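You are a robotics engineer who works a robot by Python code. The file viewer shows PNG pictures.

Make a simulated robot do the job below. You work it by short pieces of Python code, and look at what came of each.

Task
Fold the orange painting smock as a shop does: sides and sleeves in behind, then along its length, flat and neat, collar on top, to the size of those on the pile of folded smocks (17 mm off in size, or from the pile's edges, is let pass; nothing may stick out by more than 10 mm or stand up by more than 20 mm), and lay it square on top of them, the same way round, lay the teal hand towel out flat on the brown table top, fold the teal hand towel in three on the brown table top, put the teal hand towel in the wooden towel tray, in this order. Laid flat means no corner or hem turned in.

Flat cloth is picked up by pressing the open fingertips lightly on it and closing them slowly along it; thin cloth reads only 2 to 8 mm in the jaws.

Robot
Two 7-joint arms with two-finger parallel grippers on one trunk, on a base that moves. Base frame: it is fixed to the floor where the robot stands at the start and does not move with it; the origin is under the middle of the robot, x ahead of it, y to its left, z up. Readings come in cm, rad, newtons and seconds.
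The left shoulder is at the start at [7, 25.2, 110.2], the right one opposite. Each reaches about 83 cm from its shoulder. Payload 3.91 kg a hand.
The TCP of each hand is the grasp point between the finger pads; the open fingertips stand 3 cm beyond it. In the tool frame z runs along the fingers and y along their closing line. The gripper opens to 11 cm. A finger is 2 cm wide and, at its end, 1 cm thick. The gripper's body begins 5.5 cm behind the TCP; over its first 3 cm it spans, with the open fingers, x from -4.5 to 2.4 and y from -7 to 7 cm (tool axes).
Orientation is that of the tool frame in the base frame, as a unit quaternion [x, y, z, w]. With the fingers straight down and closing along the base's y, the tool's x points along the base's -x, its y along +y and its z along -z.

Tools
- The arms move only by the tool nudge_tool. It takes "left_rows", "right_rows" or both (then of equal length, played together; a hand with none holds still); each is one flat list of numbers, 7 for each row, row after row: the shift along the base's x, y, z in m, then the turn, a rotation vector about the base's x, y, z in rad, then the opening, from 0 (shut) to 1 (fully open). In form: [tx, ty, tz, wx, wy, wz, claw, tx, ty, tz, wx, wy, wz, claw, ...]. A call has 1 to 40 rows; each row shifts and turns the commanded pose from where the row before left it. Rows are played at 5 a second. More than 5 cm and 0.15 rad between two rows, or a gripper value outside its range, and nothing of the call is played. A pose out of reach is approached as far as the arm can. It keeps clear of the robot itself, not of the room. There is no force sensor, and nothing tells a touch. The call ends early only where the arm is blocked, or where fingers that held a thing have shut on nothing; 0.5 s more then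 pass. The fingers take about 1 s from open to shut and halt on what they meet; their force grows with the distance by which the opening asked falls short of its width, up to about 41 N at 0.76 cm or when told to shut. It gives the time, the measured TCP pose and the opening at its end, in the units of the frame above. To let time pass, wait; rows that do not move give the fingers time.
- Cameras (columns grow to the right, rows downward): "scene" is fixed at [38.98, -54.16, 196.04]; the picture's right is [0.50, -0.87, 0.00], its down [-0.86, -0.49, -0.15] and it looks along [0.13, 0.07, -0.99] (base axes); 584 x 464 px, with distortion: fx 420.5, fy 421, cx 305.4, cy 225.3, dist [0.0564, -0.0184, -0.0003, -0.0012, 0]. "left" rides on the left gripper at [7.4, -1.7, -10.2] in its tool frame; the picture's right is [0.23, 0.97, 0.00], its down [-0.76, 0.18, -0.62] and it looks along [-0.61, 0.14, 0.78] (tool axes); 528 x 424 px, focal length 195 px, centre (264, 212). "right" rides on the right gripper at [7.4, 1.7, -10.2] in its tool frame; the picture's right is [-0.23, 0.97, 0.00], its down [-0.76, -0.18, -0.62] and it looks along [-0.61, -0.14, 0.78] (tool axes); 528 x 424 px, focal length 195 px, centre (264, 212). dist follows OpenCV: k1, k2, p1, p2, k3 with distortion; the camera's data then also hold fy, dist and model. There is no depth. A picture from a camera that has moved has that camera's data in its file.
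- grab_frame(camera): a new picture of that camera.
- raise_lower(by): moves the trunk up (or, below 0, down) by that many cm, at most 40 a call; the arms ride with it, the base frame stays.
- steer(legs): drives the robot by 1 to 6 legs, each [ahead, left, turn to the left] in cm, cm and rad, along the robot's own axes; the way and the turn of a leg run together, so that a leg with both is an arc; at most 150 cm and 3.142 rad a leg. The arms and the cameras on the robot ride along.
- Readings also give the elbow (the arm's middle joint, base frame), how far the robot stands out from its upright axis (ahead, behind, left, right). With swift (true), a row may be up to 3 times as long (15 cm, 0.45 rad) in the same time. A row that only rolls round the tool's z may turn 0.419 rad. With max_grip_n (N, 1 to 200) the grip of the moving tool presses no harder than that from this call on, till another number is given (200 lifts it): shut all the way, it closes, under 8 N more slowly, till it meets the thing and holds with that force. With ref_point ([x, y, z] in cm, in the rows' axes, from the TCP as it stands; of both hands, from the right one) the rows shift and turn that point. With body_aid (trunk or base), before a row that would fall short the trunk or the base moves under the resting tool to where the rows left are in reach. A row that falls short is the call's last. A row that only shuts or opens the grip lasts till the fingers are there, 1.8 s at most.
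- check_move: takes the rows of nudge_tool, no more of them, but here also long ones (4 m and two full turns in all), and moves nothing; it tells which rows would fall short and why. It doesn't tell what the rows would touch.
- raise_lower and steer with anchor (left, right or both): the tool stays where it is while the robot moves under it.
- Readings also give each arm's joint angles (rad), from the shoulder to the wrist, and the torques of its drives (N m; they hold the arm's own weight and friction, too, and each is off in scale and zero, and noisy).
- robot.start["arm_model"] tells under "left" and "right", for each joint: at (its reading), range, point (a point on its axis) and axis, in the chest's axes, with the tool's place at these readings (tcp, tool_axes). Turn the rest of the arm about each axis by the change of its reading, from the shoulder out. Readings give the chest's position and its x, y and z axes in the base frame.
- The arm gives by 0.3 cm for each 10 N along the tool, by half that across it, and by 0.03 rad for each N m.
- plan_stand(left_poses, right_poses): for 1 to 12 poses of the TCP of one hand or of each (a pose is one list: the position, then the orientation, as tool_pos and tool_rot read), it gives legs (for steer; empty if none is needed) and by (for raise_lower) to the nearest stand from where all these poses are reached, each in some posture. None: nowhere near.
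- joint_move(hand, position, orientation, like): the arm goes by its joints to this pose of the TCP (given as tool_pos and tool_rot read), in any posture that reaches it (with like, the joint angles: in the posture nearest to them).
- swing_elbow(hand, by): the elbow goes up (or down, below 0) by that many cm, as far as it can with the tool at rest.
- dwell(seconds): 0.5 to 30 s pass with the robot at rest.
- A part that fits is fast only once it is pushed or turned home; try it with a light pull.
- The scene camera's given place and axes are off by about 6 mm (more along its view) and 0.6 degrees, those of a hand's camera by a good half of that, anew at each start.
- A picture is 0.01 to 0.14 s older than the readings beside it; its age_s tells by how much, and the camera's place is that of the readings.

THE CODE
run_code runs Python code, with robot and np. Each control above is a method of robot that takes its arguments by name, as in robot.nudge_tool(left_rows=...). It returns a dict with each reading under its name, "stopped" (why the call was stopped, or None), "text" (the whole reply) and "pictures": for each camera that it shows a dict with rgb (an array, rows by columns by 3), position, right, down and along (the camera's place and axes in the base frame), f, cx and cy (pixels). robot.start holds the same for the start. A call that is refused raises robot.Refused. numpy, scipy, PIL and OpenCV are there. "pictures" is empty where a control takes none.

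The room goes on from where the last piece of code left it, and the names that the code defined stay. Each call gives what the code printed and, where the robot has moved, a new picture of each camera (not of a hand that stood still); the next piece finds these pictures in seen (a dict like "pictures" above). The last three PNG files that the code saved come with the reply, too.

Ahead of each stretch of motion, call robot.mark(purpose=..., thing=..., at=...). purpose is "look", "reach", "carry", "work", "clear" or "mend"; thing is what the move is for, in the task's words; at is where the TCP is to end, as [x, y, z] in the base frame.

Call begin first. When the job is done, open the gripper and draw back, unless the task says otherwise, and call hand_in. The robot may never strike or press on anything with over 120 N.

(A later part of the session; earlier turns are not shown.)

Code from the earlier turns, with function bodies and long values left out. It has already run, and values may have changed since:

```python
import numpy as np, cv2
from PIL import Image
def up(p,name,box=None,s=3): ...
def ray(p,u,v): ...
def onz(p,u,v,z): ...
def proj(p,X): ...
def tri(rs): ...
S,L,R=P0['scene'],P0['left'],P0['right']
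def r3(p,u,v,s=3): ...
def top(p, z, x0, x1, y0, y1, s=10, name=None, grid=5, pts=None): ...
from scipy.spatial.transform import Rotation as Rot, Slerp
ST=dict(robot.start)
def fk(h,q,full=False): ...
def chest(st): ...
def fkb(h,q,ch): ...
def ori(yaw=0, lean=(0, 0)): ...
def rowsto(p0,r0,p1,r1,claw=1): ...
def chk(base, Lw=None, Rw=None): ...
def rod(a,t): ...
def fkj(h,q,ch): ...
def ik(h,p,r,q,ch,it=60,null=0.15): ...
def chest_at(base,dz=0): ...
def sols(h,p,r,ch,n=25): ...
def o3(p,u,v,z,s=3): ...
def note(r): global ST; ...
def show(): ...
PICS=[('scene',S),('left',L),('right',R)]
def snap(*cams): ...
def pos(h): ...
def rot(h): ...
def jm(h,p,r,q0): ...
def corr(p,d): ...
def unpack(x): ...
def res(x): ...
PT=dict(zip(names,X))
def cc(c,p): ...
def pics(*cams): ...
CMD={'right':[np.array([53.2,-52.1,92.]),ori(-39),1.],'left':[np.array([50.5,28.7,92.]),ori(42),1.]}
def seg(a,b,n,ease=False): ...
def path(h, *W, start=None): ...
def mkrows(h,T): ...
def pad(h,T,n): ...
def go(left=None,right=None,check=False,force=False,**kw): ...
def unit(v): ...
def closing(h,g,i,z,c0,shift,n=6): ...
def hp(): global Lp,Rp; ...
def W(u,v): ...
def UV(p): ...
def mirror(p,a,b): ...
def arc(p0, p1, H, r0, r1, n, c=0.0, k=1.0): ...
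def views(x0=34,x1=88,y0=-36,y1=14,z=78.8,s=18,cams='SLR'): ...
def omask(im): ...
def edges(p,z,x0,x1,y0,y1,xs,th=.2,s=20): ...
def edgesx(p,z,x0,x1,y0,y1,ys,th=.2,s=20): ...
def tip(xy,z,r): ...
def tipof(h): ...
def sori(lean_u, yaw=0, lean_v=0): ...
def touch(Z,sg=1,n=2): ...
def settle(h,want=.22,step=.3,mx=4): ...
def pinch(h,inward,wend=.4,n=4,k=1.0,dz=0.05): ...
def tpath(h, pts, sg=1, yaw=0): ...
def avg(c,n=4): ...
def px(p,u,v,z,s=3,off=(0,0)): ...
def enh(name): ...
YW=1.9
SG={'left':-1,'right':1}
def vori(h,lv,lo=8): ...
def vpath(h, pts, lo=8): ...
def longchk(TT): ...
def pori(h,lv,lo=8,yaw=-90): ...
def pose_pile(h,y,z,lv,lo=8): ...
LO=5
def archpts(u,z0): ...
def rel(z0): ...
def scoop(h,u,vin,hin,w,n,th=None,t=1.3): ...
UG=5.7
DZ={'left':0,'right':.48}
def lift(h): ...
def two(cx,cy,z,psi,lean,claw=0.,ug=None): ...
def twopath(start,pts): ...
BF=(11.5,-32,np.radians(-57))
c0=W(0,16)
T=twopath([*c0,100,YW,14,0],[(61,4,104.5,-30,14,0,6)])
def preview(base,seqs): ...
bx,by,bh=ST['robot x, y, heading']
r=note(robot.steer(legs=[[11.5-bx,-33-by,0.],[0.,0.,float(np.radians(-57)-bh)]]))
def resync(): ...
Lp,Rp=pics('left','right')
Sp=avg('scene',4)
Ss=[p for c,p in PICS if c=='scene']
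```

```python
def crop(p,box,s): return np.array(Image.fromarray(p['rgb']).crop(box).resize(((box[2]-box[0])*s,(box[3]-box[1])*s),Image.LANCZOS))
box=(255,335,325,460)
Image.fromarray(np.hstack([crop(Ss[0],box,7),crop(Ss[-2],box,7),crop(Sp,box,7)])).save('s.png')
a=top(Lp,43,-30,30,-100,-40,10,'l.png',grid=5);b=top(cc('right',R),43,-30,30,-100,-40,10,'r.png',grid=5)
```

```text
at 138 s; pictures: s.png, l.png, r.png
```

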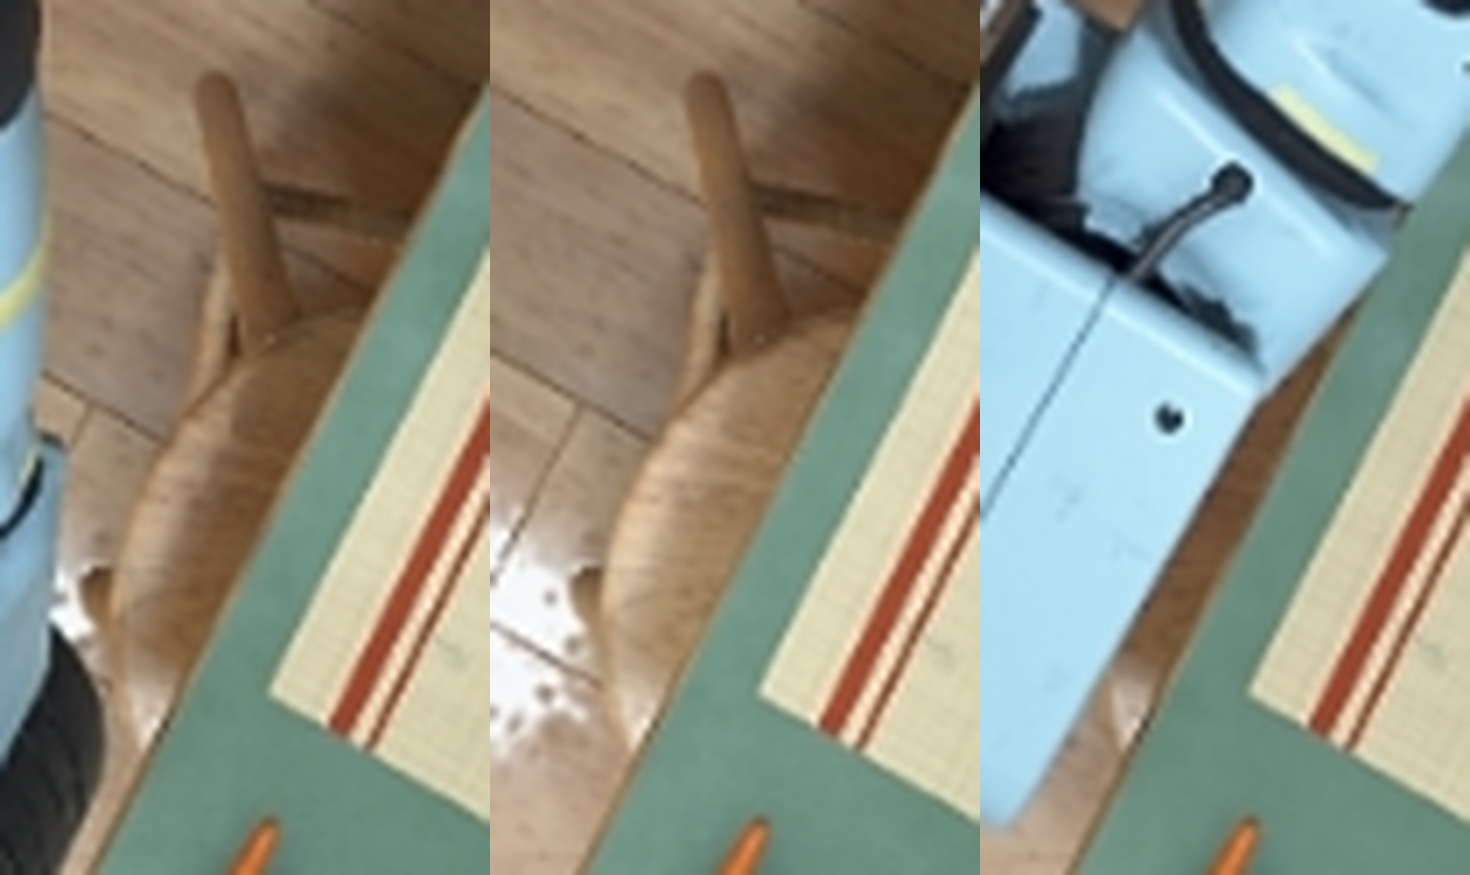

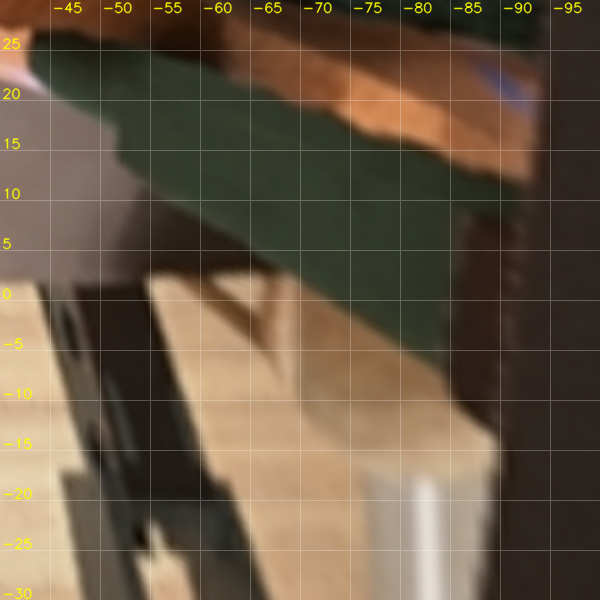

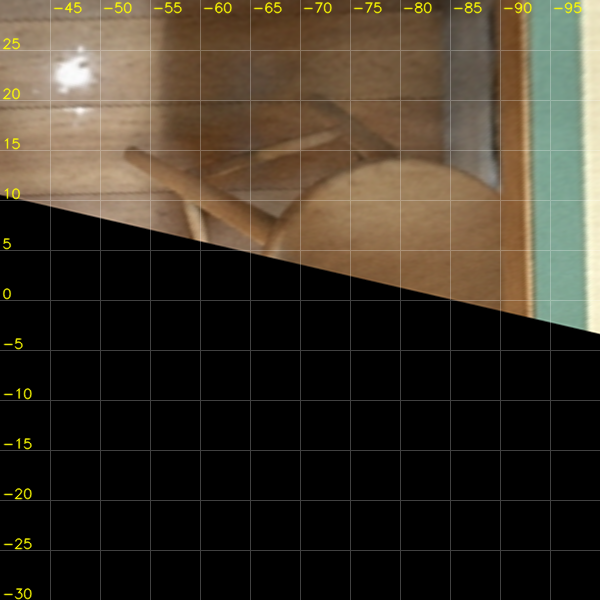

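```python
for B in[(11,-29.4,-60),(12.3,-29.3,-60),(12.3,-29.3,-64)]:
    B=(B[0],B[1],np.radians(B[2]))
    print(B,preview(B,[(51.6,-64,104,-90,16),(51.6,-68,98,-90,28),(51.6,-73,90,-90,25),(51.6,-76,85,-90,12),(51.6,-78,85,-90,0)]))
```

```text
(11, -29.4, np.float64(-1.0471975511965976)) every row is in reach
(12.3, -29.3, np.float64(-1.0471975511965976)) every row is in reach
(12.3, -29.3, np.float64(-1.117010721276371)) every row is in reach
at 138 s; pictures: scene
```

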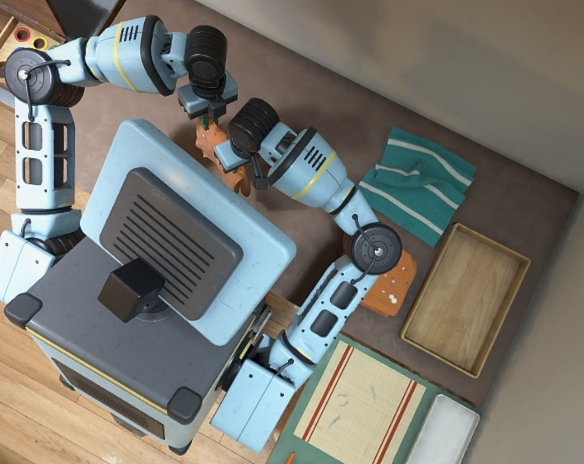

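```python
robot.mark(purpose='carry',thing='orange painting smock',at=[46,-76,87])
r=note(robot.steer(legs=[[-1.0,2.8,float(np.radians(-59))]]));show()
resync()
Sp=avg('scene',2);Lp,Rp=pics('left','right');up(Lp,'l.png',(0,0,528,300),3);up(Rp,'r.png',(0,0,528,300),3)
```

```text
left [49.35, -63.05, 107.43] [0.989, 0.034, -0.048, -0.138] w 1.29 q [2.452, 0.49, -1.639, 1.536, 2.126, -1.869, -0.939] tq [21.37, 0.67, 5.81, -1.68, 0.4, -0.1, -0.06]
right [37.47, -63.7, 107.88] [-0.024, 0.989, 0.14, 0.041] w 1.22 q [2.279, 0.206, -1.333, 1.597, 2.002, -1.653, 0.4] tq [18.75, 0.26, 8.0, -1.78, 0.23, 0.1, 0.11]
t 140.9 base [12.67, -28.83, -1.032] chest [15.36, -33.69, 111.3]
at 144 s; pictures: scene, right, left, l.png, r.png
```

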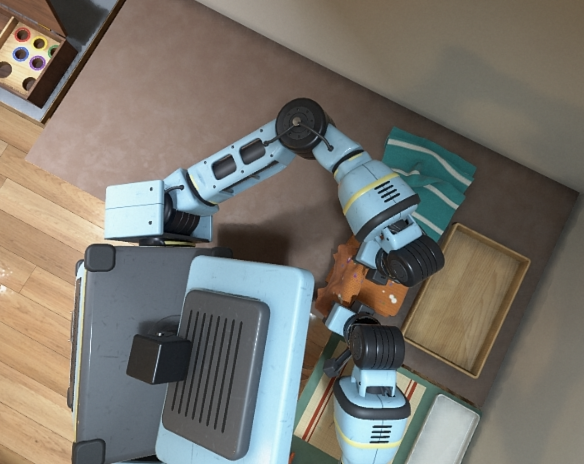

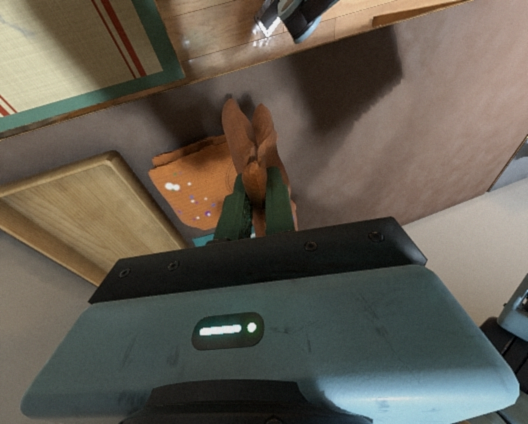

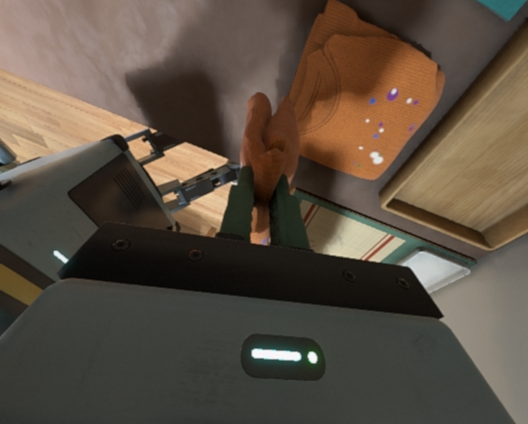

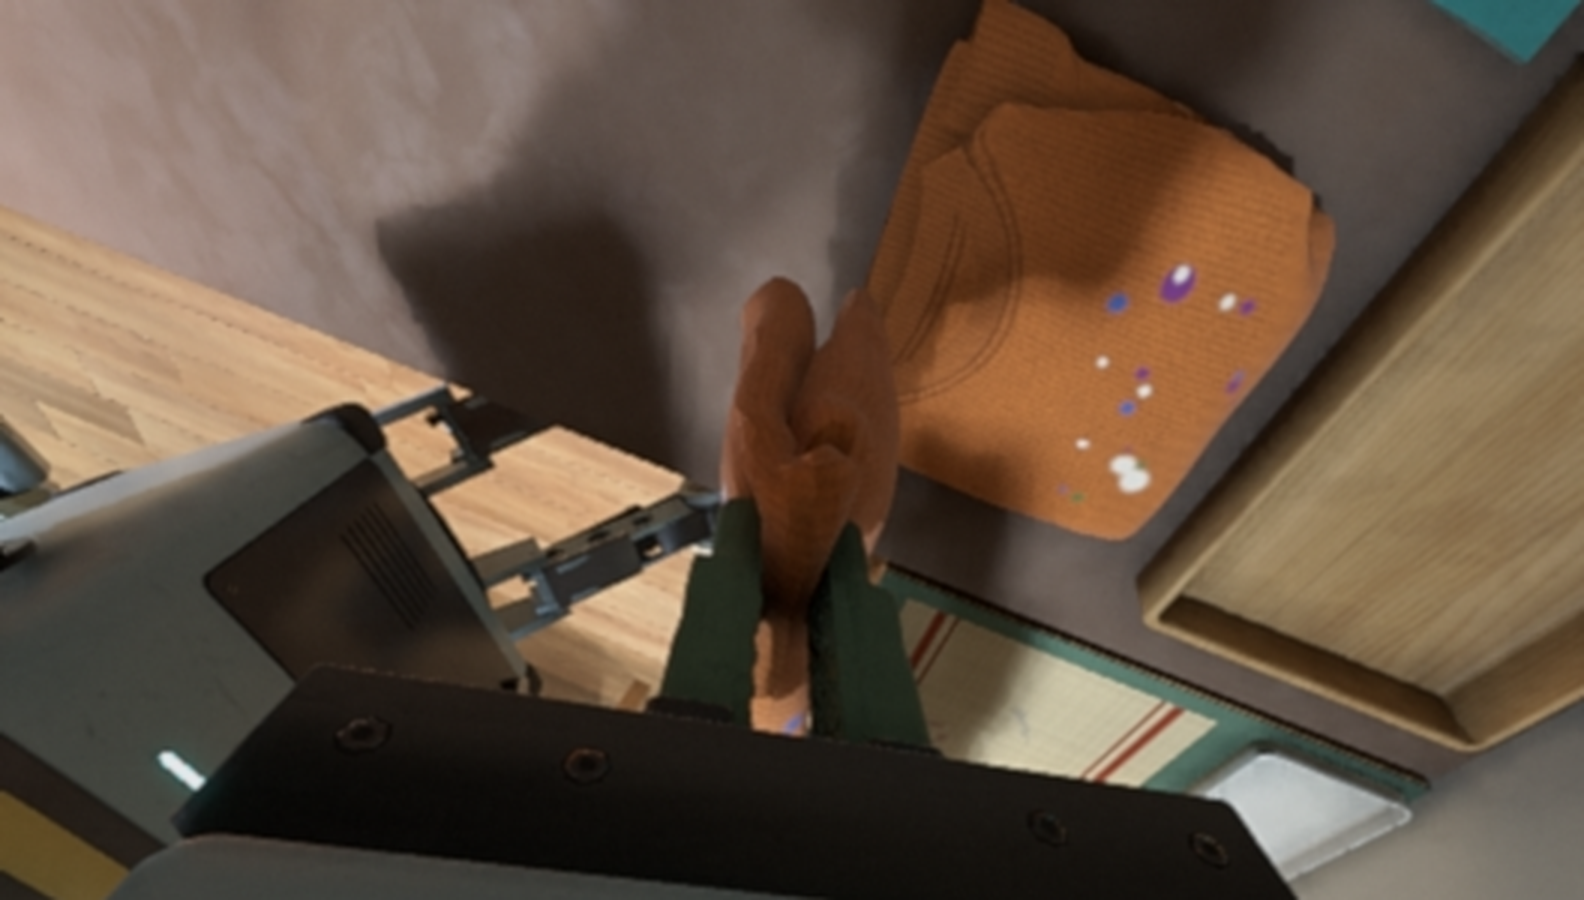

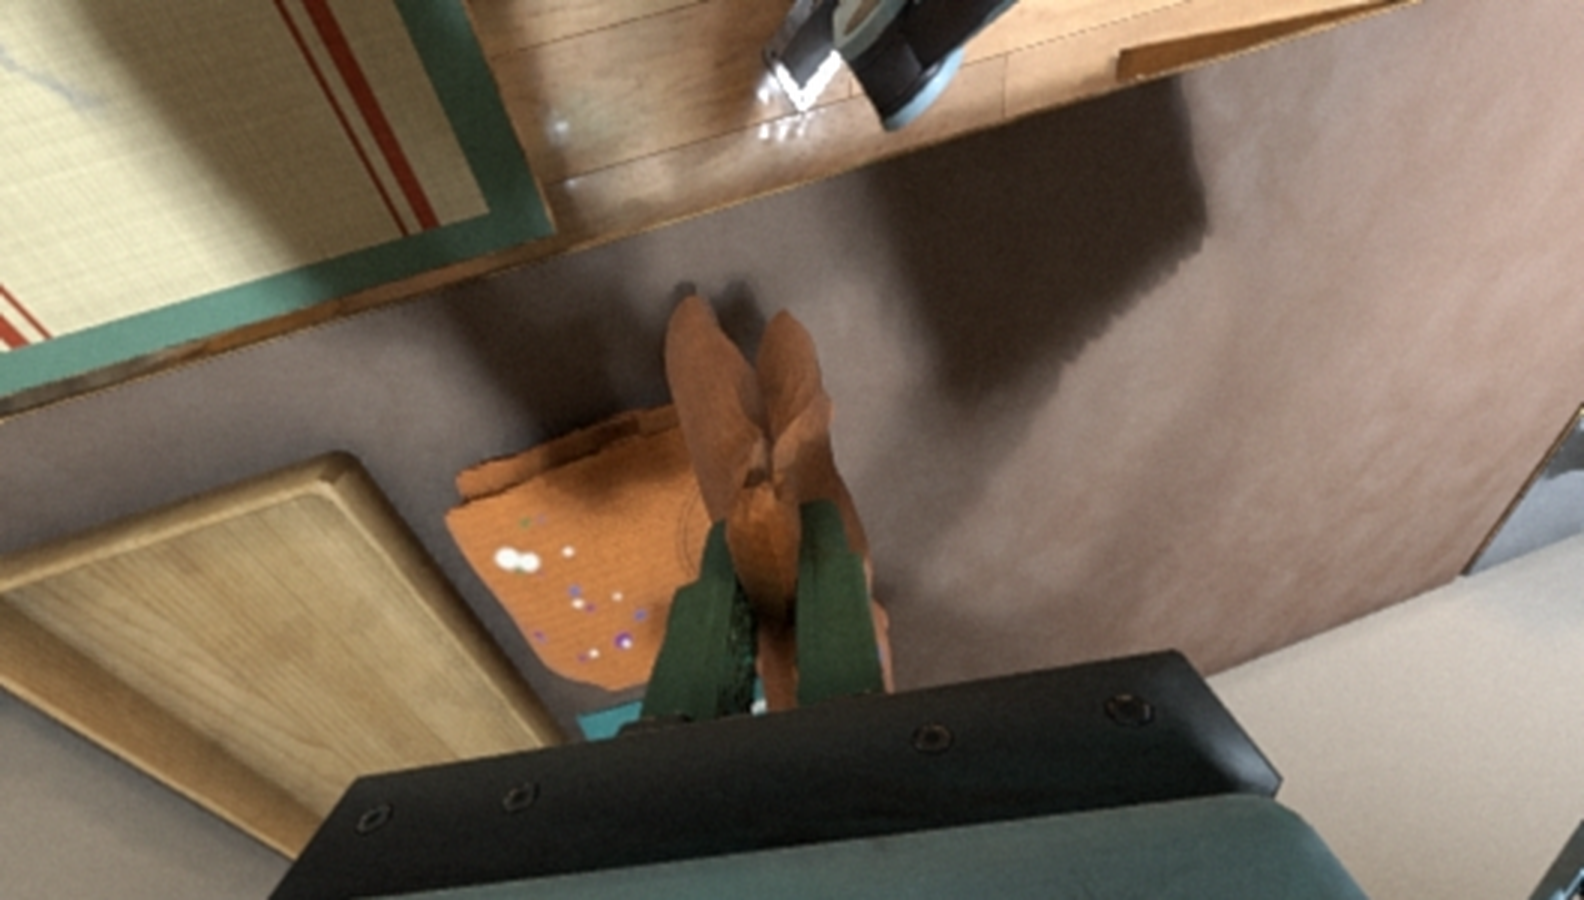

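```python
for n,l,r_ in[('w1',(1133,480),(507,558)),('w2',(1082,443),(568,552)),('w3',(1145,391),(577,604)),('w4',(1102,362),(617,596)),('gr',(1077,497),(525,523)),('w5',(1227,302),(593,653)),('green',(884,566),(553,232))]:
    X,e=tri([r3(Lp,*l),r3(Rp,*r_)]);print(n,X,e,PT.get(n), 'L',px(Lp,*l,PT[n][2]) if n in PT else '', 'R',px(Rp,*r_,PT[n][2]) if n in PT else '')
top(Lp,81.6,38,66,-84,-54,30,'l.png',grid=2);top(Rp,81.6,38,66,-84,-54,30,'r.png',grid=2)
print(tipof('left'),tipof('right'))
```

```text
w1 [ 46.7  -76.32  83.38] [0.03, 0.03] [ 46.94 -77.04  82.15] L [ 46.31 -76.81  82.15] R [ 47.32 -76.69  82.15]
w2 [ 47.44 -72.86  83.47] [0.03, 0.03] [ 47.7  -73.5   82.26] L [ 47.08 -73.22  82.26] R [ 48.08 -73.11  82.26]
w3 [ 50.89 -73.78  84.07] [0.07, 0.07] [ 51.23 -74.45  82.78] L [ 50.63 -74.24  82.78] R [ 51.71 -74.05  82.78]
w4 [ 51.29 -71.27  83.96] [0.08, 0.08] [ 51.66 -71.9   82.79] L [ 51.07 -71.62  82.79] R [ 52.04 -71.4   82.79]
gr [ 44.78 -74.3   83.61] [0.04, 0.04] [ 45.01 -75.07  82.13] L [ 44.22 -74.81  82.13] R [ 45.45 -74.66  82.13]
w5 [ 55.16 -74.44  84.04] [0.08, 0.08] None L  R 
green [ 32.26 -66.98  78.58] [0.15, 0.15] [ 32.18 -67.45  77.27] L [ 31.41 -66.93  77.27] R [ 32.37 -67.2   77.27]
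[ 49.04 -62.24 104.56] [ 37.69 -62.86 105.01]
at 144 s; pictures: l.png, r.png
```

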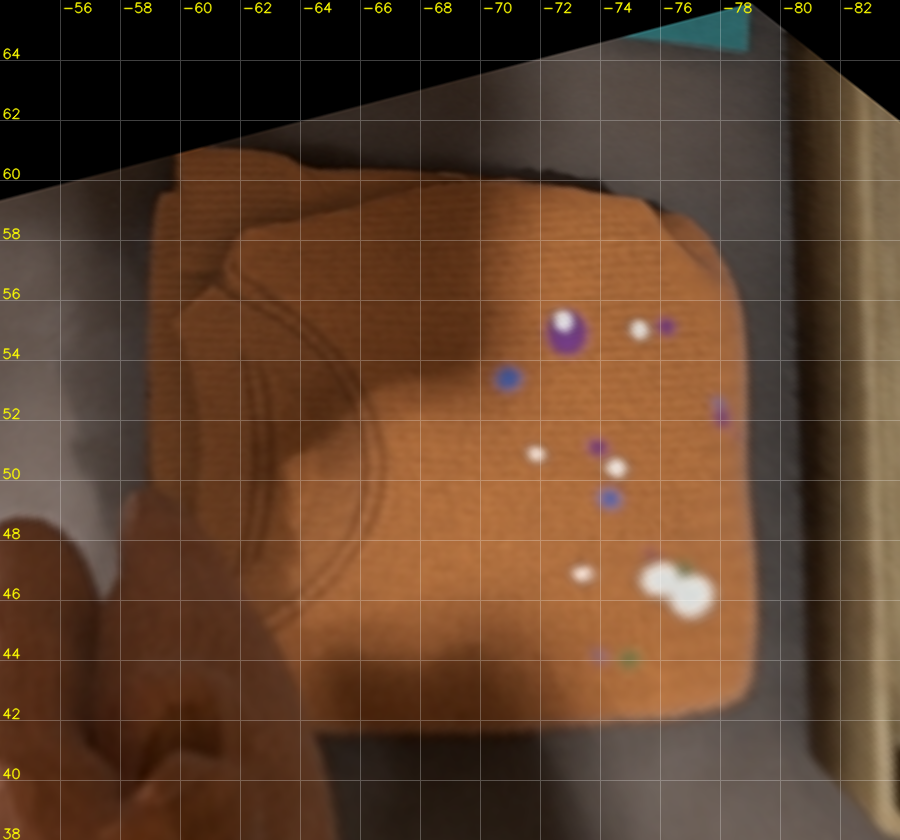

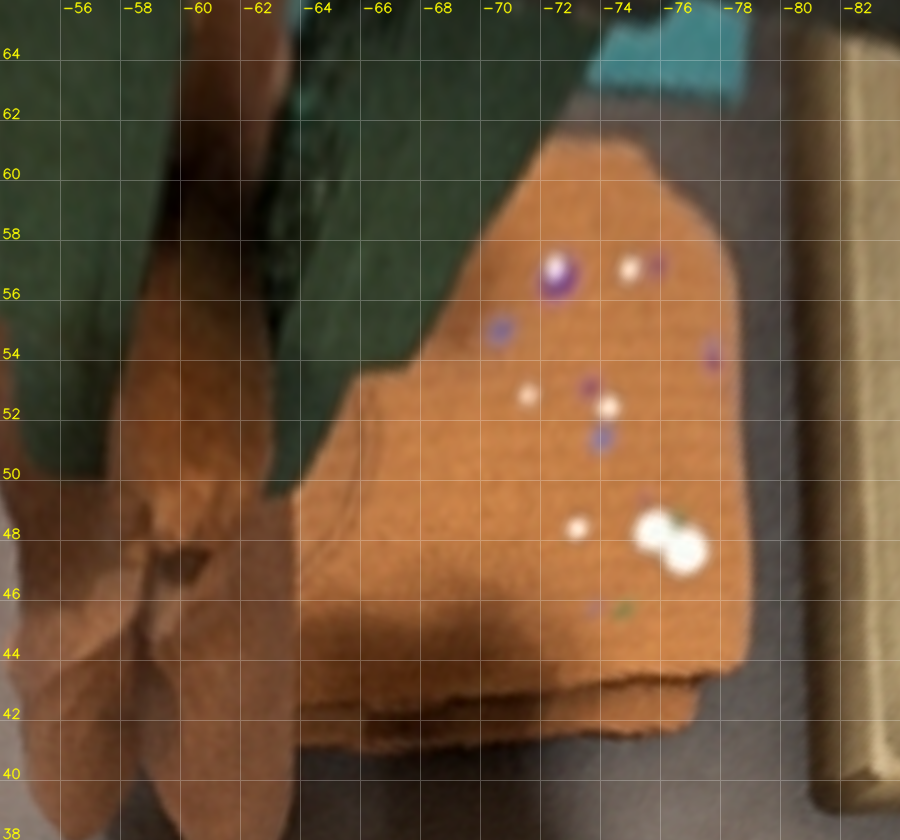

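```python
def onsphere(rr,c,R_):
    o,d=rr;b=(o-c)@d;t=-b+np.sqrt(b*b-((o-c)@(o-c)-R_*R_));return o+t*d
print('hem R',onsphere(r3(Rp,697,295),tipof('right'),16.3),'shoulder R',onsphere(r3(Rp,783,311),tipof('right'),14))
print('hem L',onsphere(r3(Lp,857,288),tipof('left'),16.3),'shoulder L',onsphere(r3(Lp,778,277),tipof('left'),14))
c=(tipof('left')+tipof('right'))/2;d=tipof('left')-tipof('right');psi0=np.degrees(np.arctan2(d[1],d[0]))-90;print(c,psi0)
S0=[c[0],c[1],c[2]-.24,psi0,16,0]
LAY=[(49,-59.5,101,-89,20,0,2),(51.3,-58.3,96.8,-90,25,0,2),(51.3,-62.5,94.8,-90,28,0,3),(51.3,-67,91.8,-90,27,0,3),(51.3,-71,88.3,-90,22,0,3),(51.3,-73,86,-90,17,0,2)]
T=twopath(S0,LAY+[(51.3,-74.5,83.9,-90,14,0,2)]);print(longchk(T))
for l in (20,25): print(l,longchk(twopath(S0,LAY[:4]+[(51.3,-71,88.3,-90,l+2,0,3),(51.3,-75,83.9,-90,l,0,3)])))
```

```text
hem R [ 34.68 -61.79  89.02] shoulder R [ 35.47 -58.86  91.78]
hem L [ 51.17 -59.62  88.61] shoulder L [ 51.15 -56.98  91.76]
[ 43.37 -62.55 104.78] -86.86203425366924
every row is in reach
20 every row is in reach
25 left hand would fall short: row 15, 16 (row 15: the arm is stretched; short by 0.5 cm and 0.0 rad; the last pose is in reach with the trunk moved by -10.0 cm; with body_aid the robot looks for a place from which the rows are in reach)
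at 145 s; pictures: scene
```

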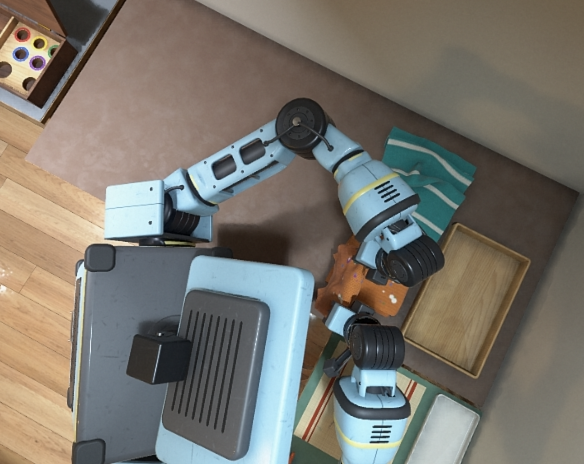

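```python
T=twopath(S0,LAY[:4]+[(51.3,-71,88.3,-90,23,0,3)])
go(**T)
Sp=avg('scene',2);Lp,Rp=pics('left','right');up(Lp,'l.png',(0,0,528,300),3);up(Rp,'r.png',(0,0,528,300),3);top(Sp,83,36,68,-84,-50,28,'s.png',grid=2);
```

```text
left cmd [ 57.26 -72.17  91.05] err [-0.04 -0.01  0.02] rot 0.005 w 1.29 tq [26.45, 1.02, 4.05, -1.65, -0.15, -0.22, -0.04]
right cmd [ 45.34 -72.17  91.53] err [-0.05 -0.02  0.05] rot 0.006 w 1.22 tq [21.86, -0.06, 6.76, 0.73, 0.28, 0.05, 0.16]
at 150 s; pictures: scene, right, left, l.png, r.png, s.png
```

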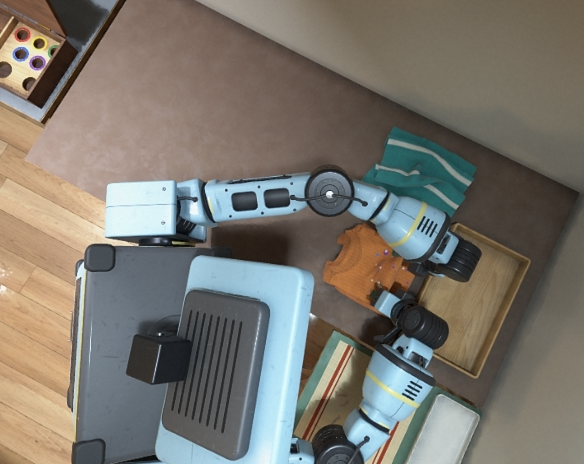

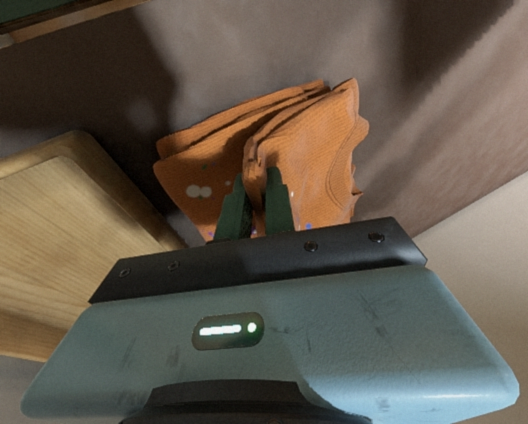

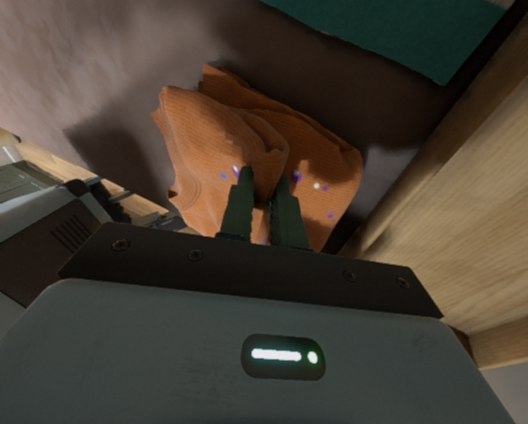

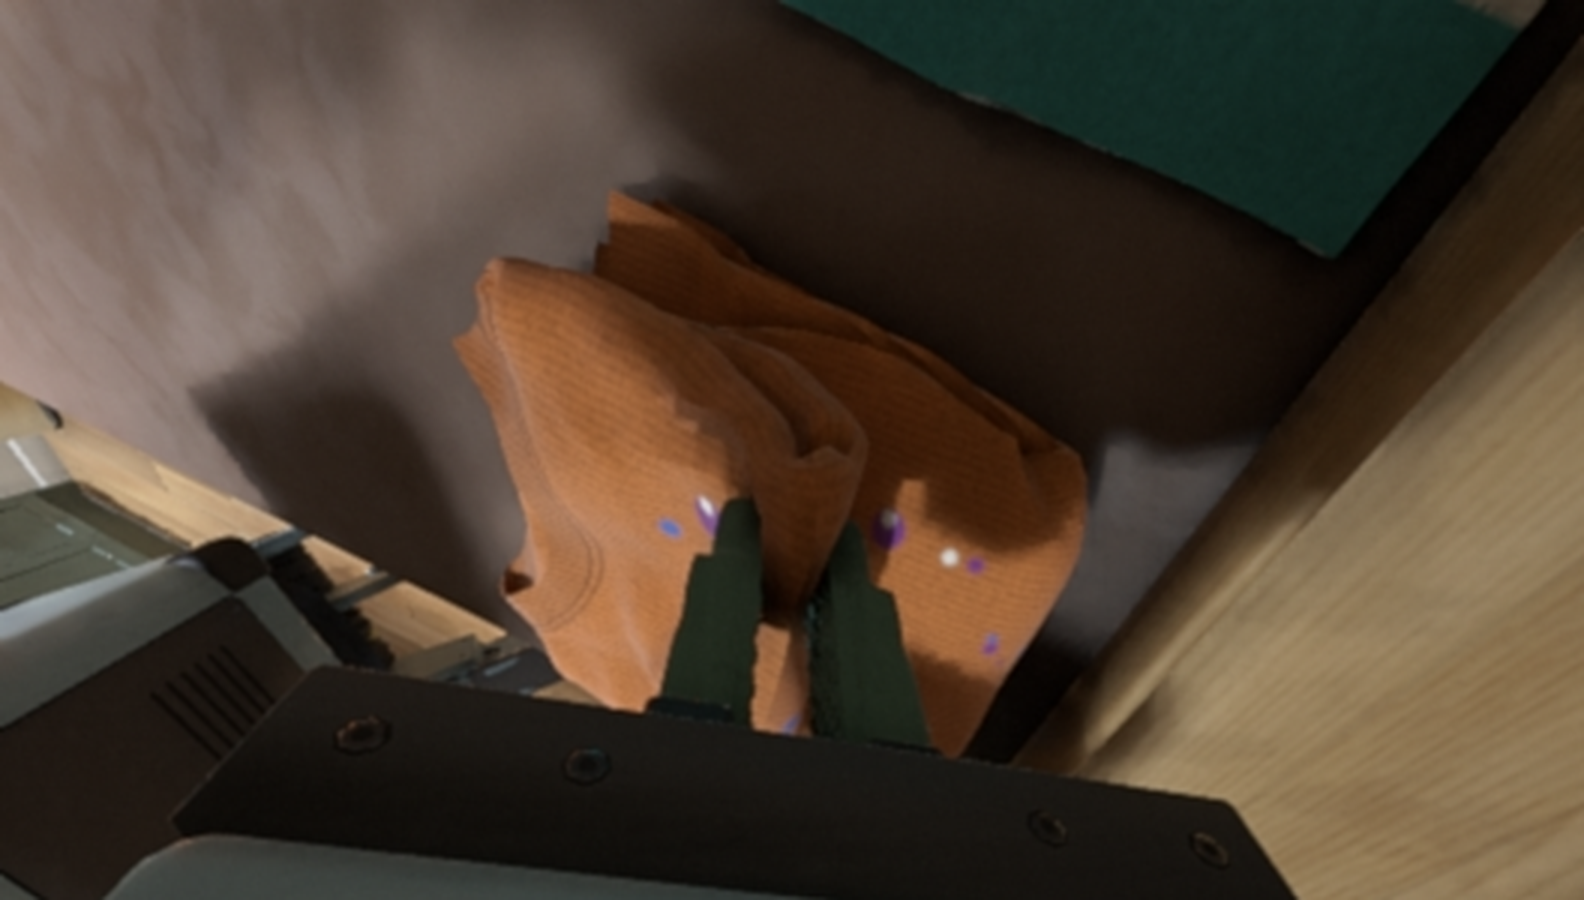

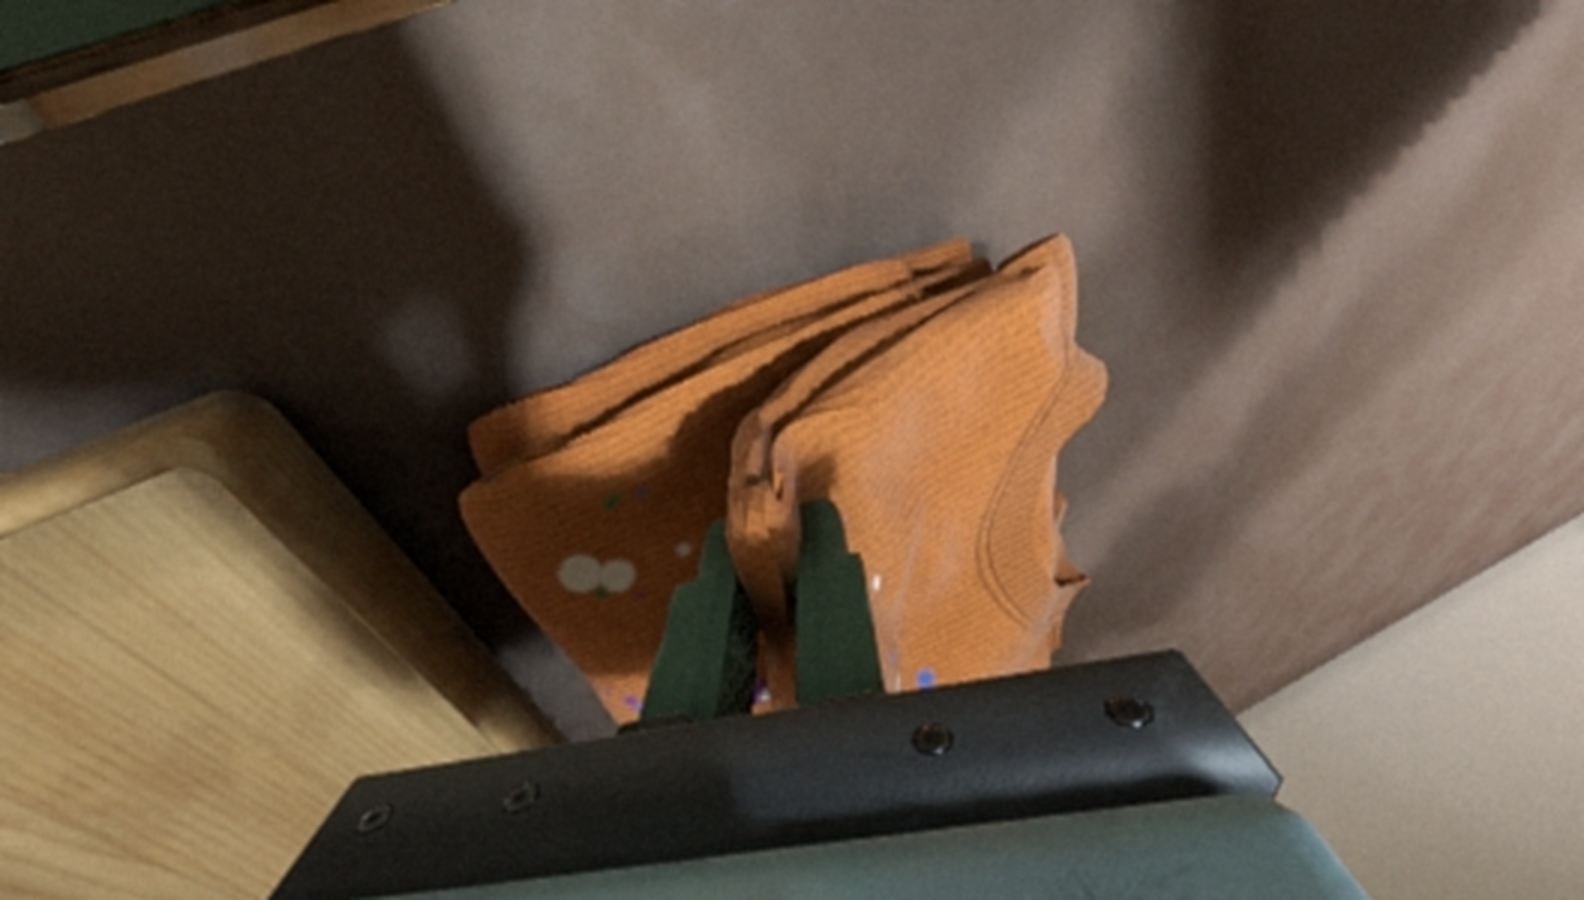

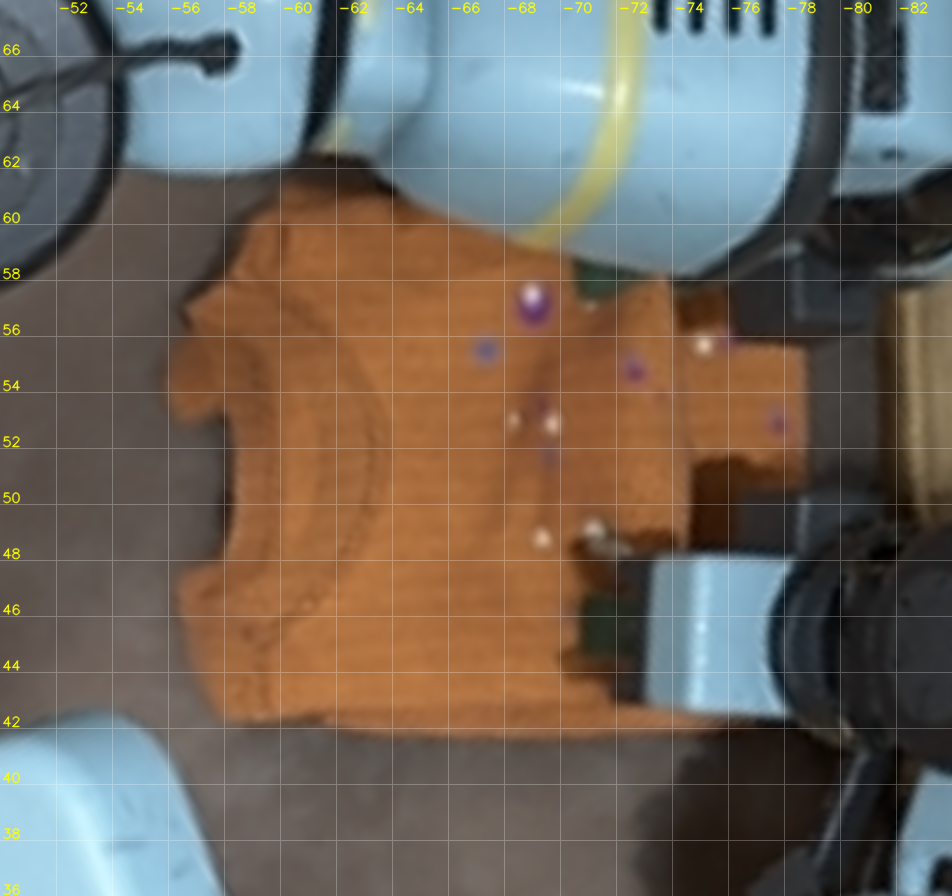

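```python
cur=[51.3,-71,88.3,-90,23,0]
go(**twopath(cur,[(51.3,-73.2,86.2,-90,21,0,2),(51.3,-74.6,84.7,-90,19,0,2)]));cur=[51.3,-74.6,84.7,-90,19,0]
Sp=avg('scene',3);Lp,Rp=pics('left','right');up(Lp,'l.png',(100,30,430,280),4);up(Rp,'r.png',(100,30,430,280),4);top(Sp,83,36,68,-84,-50,28,'s.png',grid=2);
```

```text
left cmd [ 57.26 -75.57  87.53] err [-0.1   0.12  0.09] rot 0.006 w 1.29 tq [26.34, 1.24, 3.03, -1.93, 0.01, 0.05, -0.07]
right cmd [ 45.34 -75.57  88.01] err [-0.06  0.1   0.16] rot 0.003 w 1.24 tq [21.23, 0.59, 5.26, 0.17, -0.38, -0.01, 0.07]
at 160 s; pictures: scene, right, left, l.png, r.png, s.png
```

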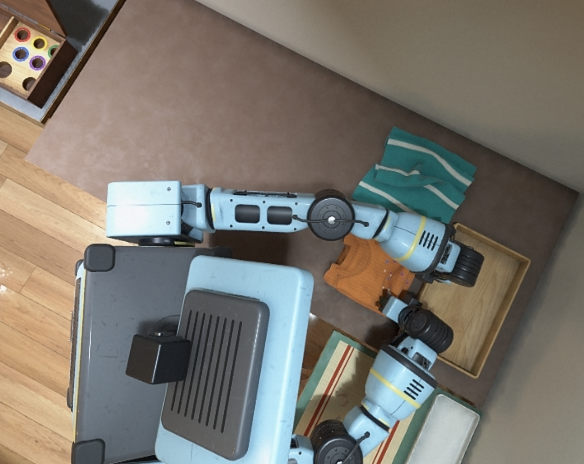

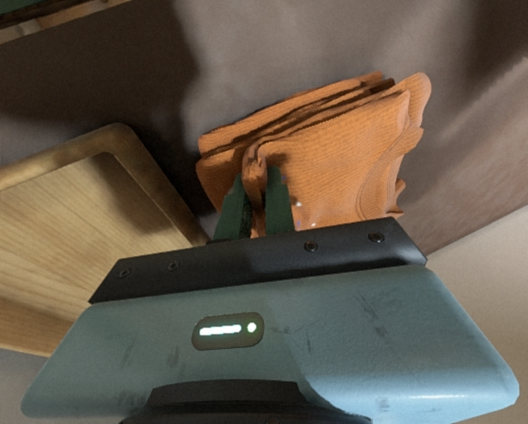

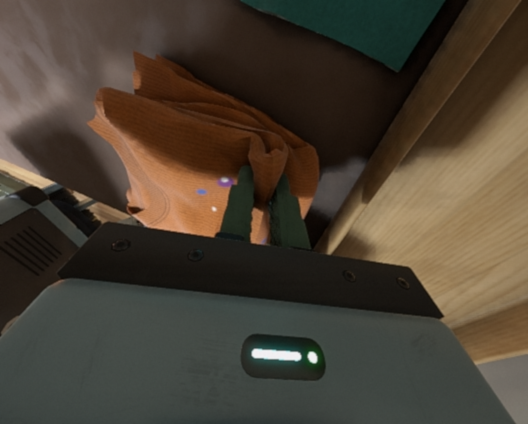

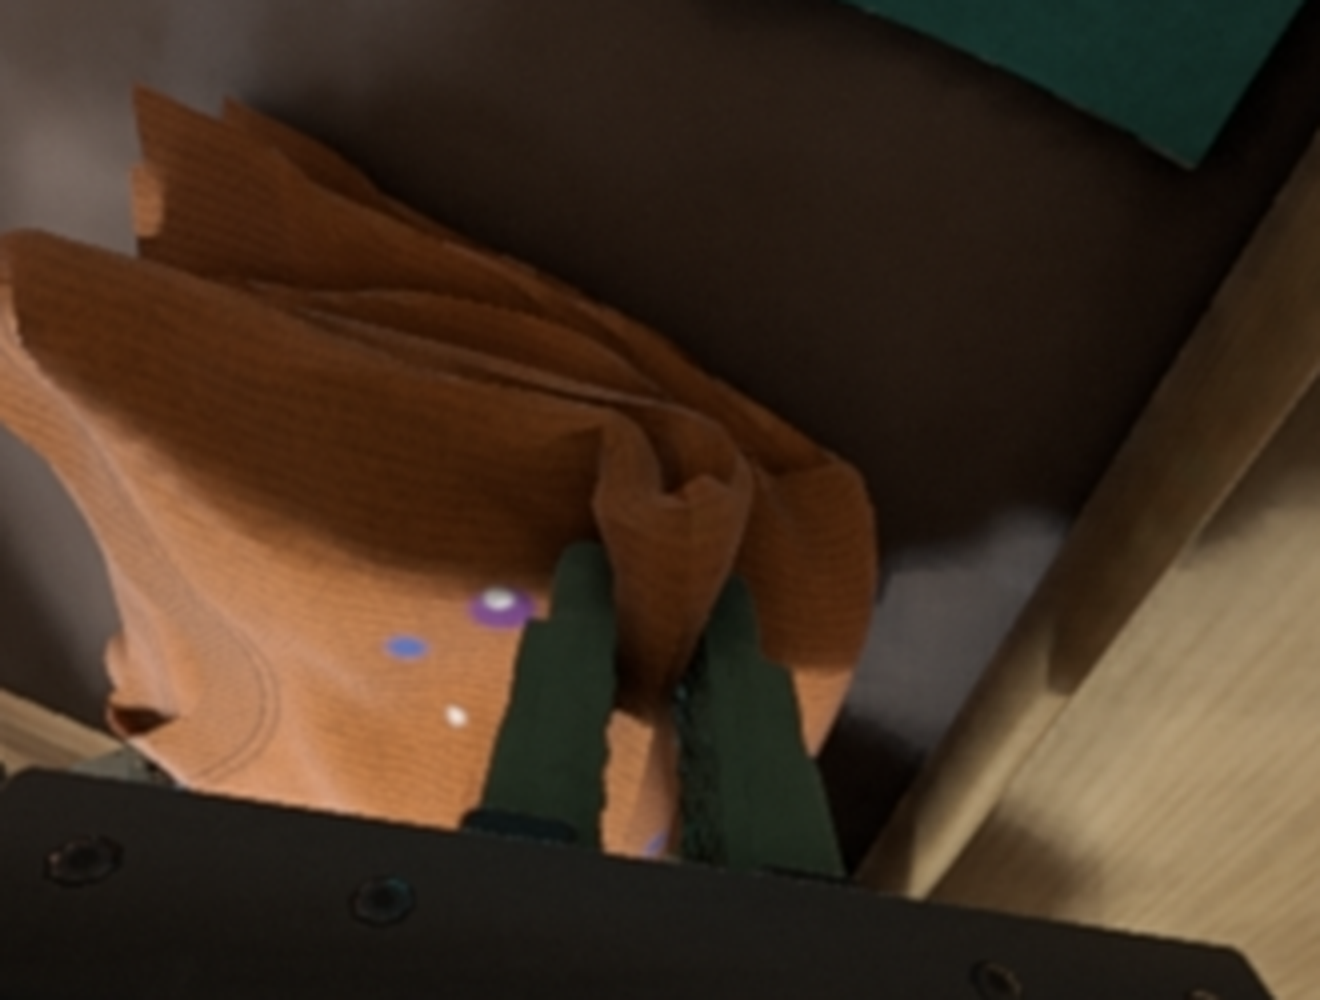

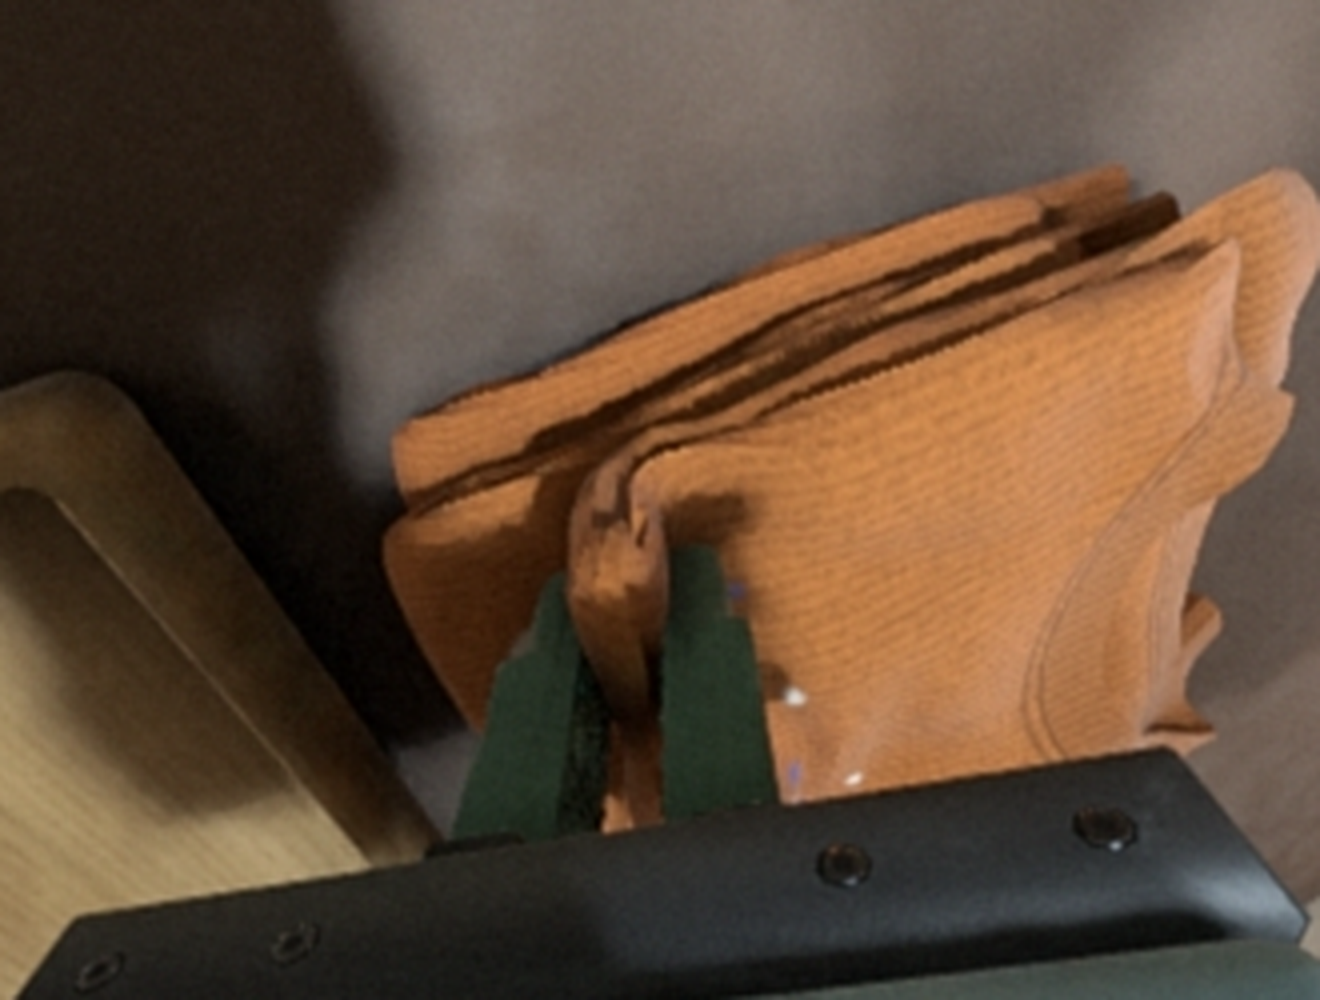

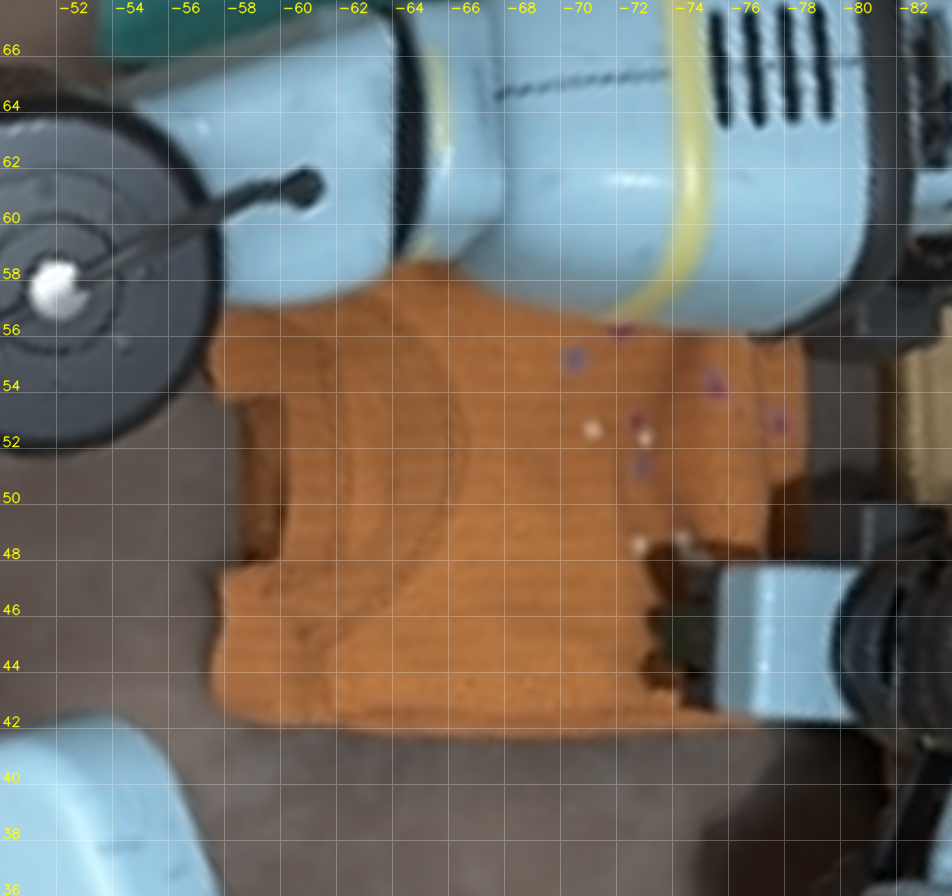

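```python
Sp=avg('scene',8);Rp=avg('right',4);Lp=avg('left',4)
top(Sp,82.5,39,62,-68,-53,50,'s.png',grid=0);enh('s.png')
up(Rp,'r.png',(335,55,455,225),8);up(Lp,'l.png',(70,40,190,235),7)
```

```text
at 160 s; pictures: s.png, r.png, l.png
```

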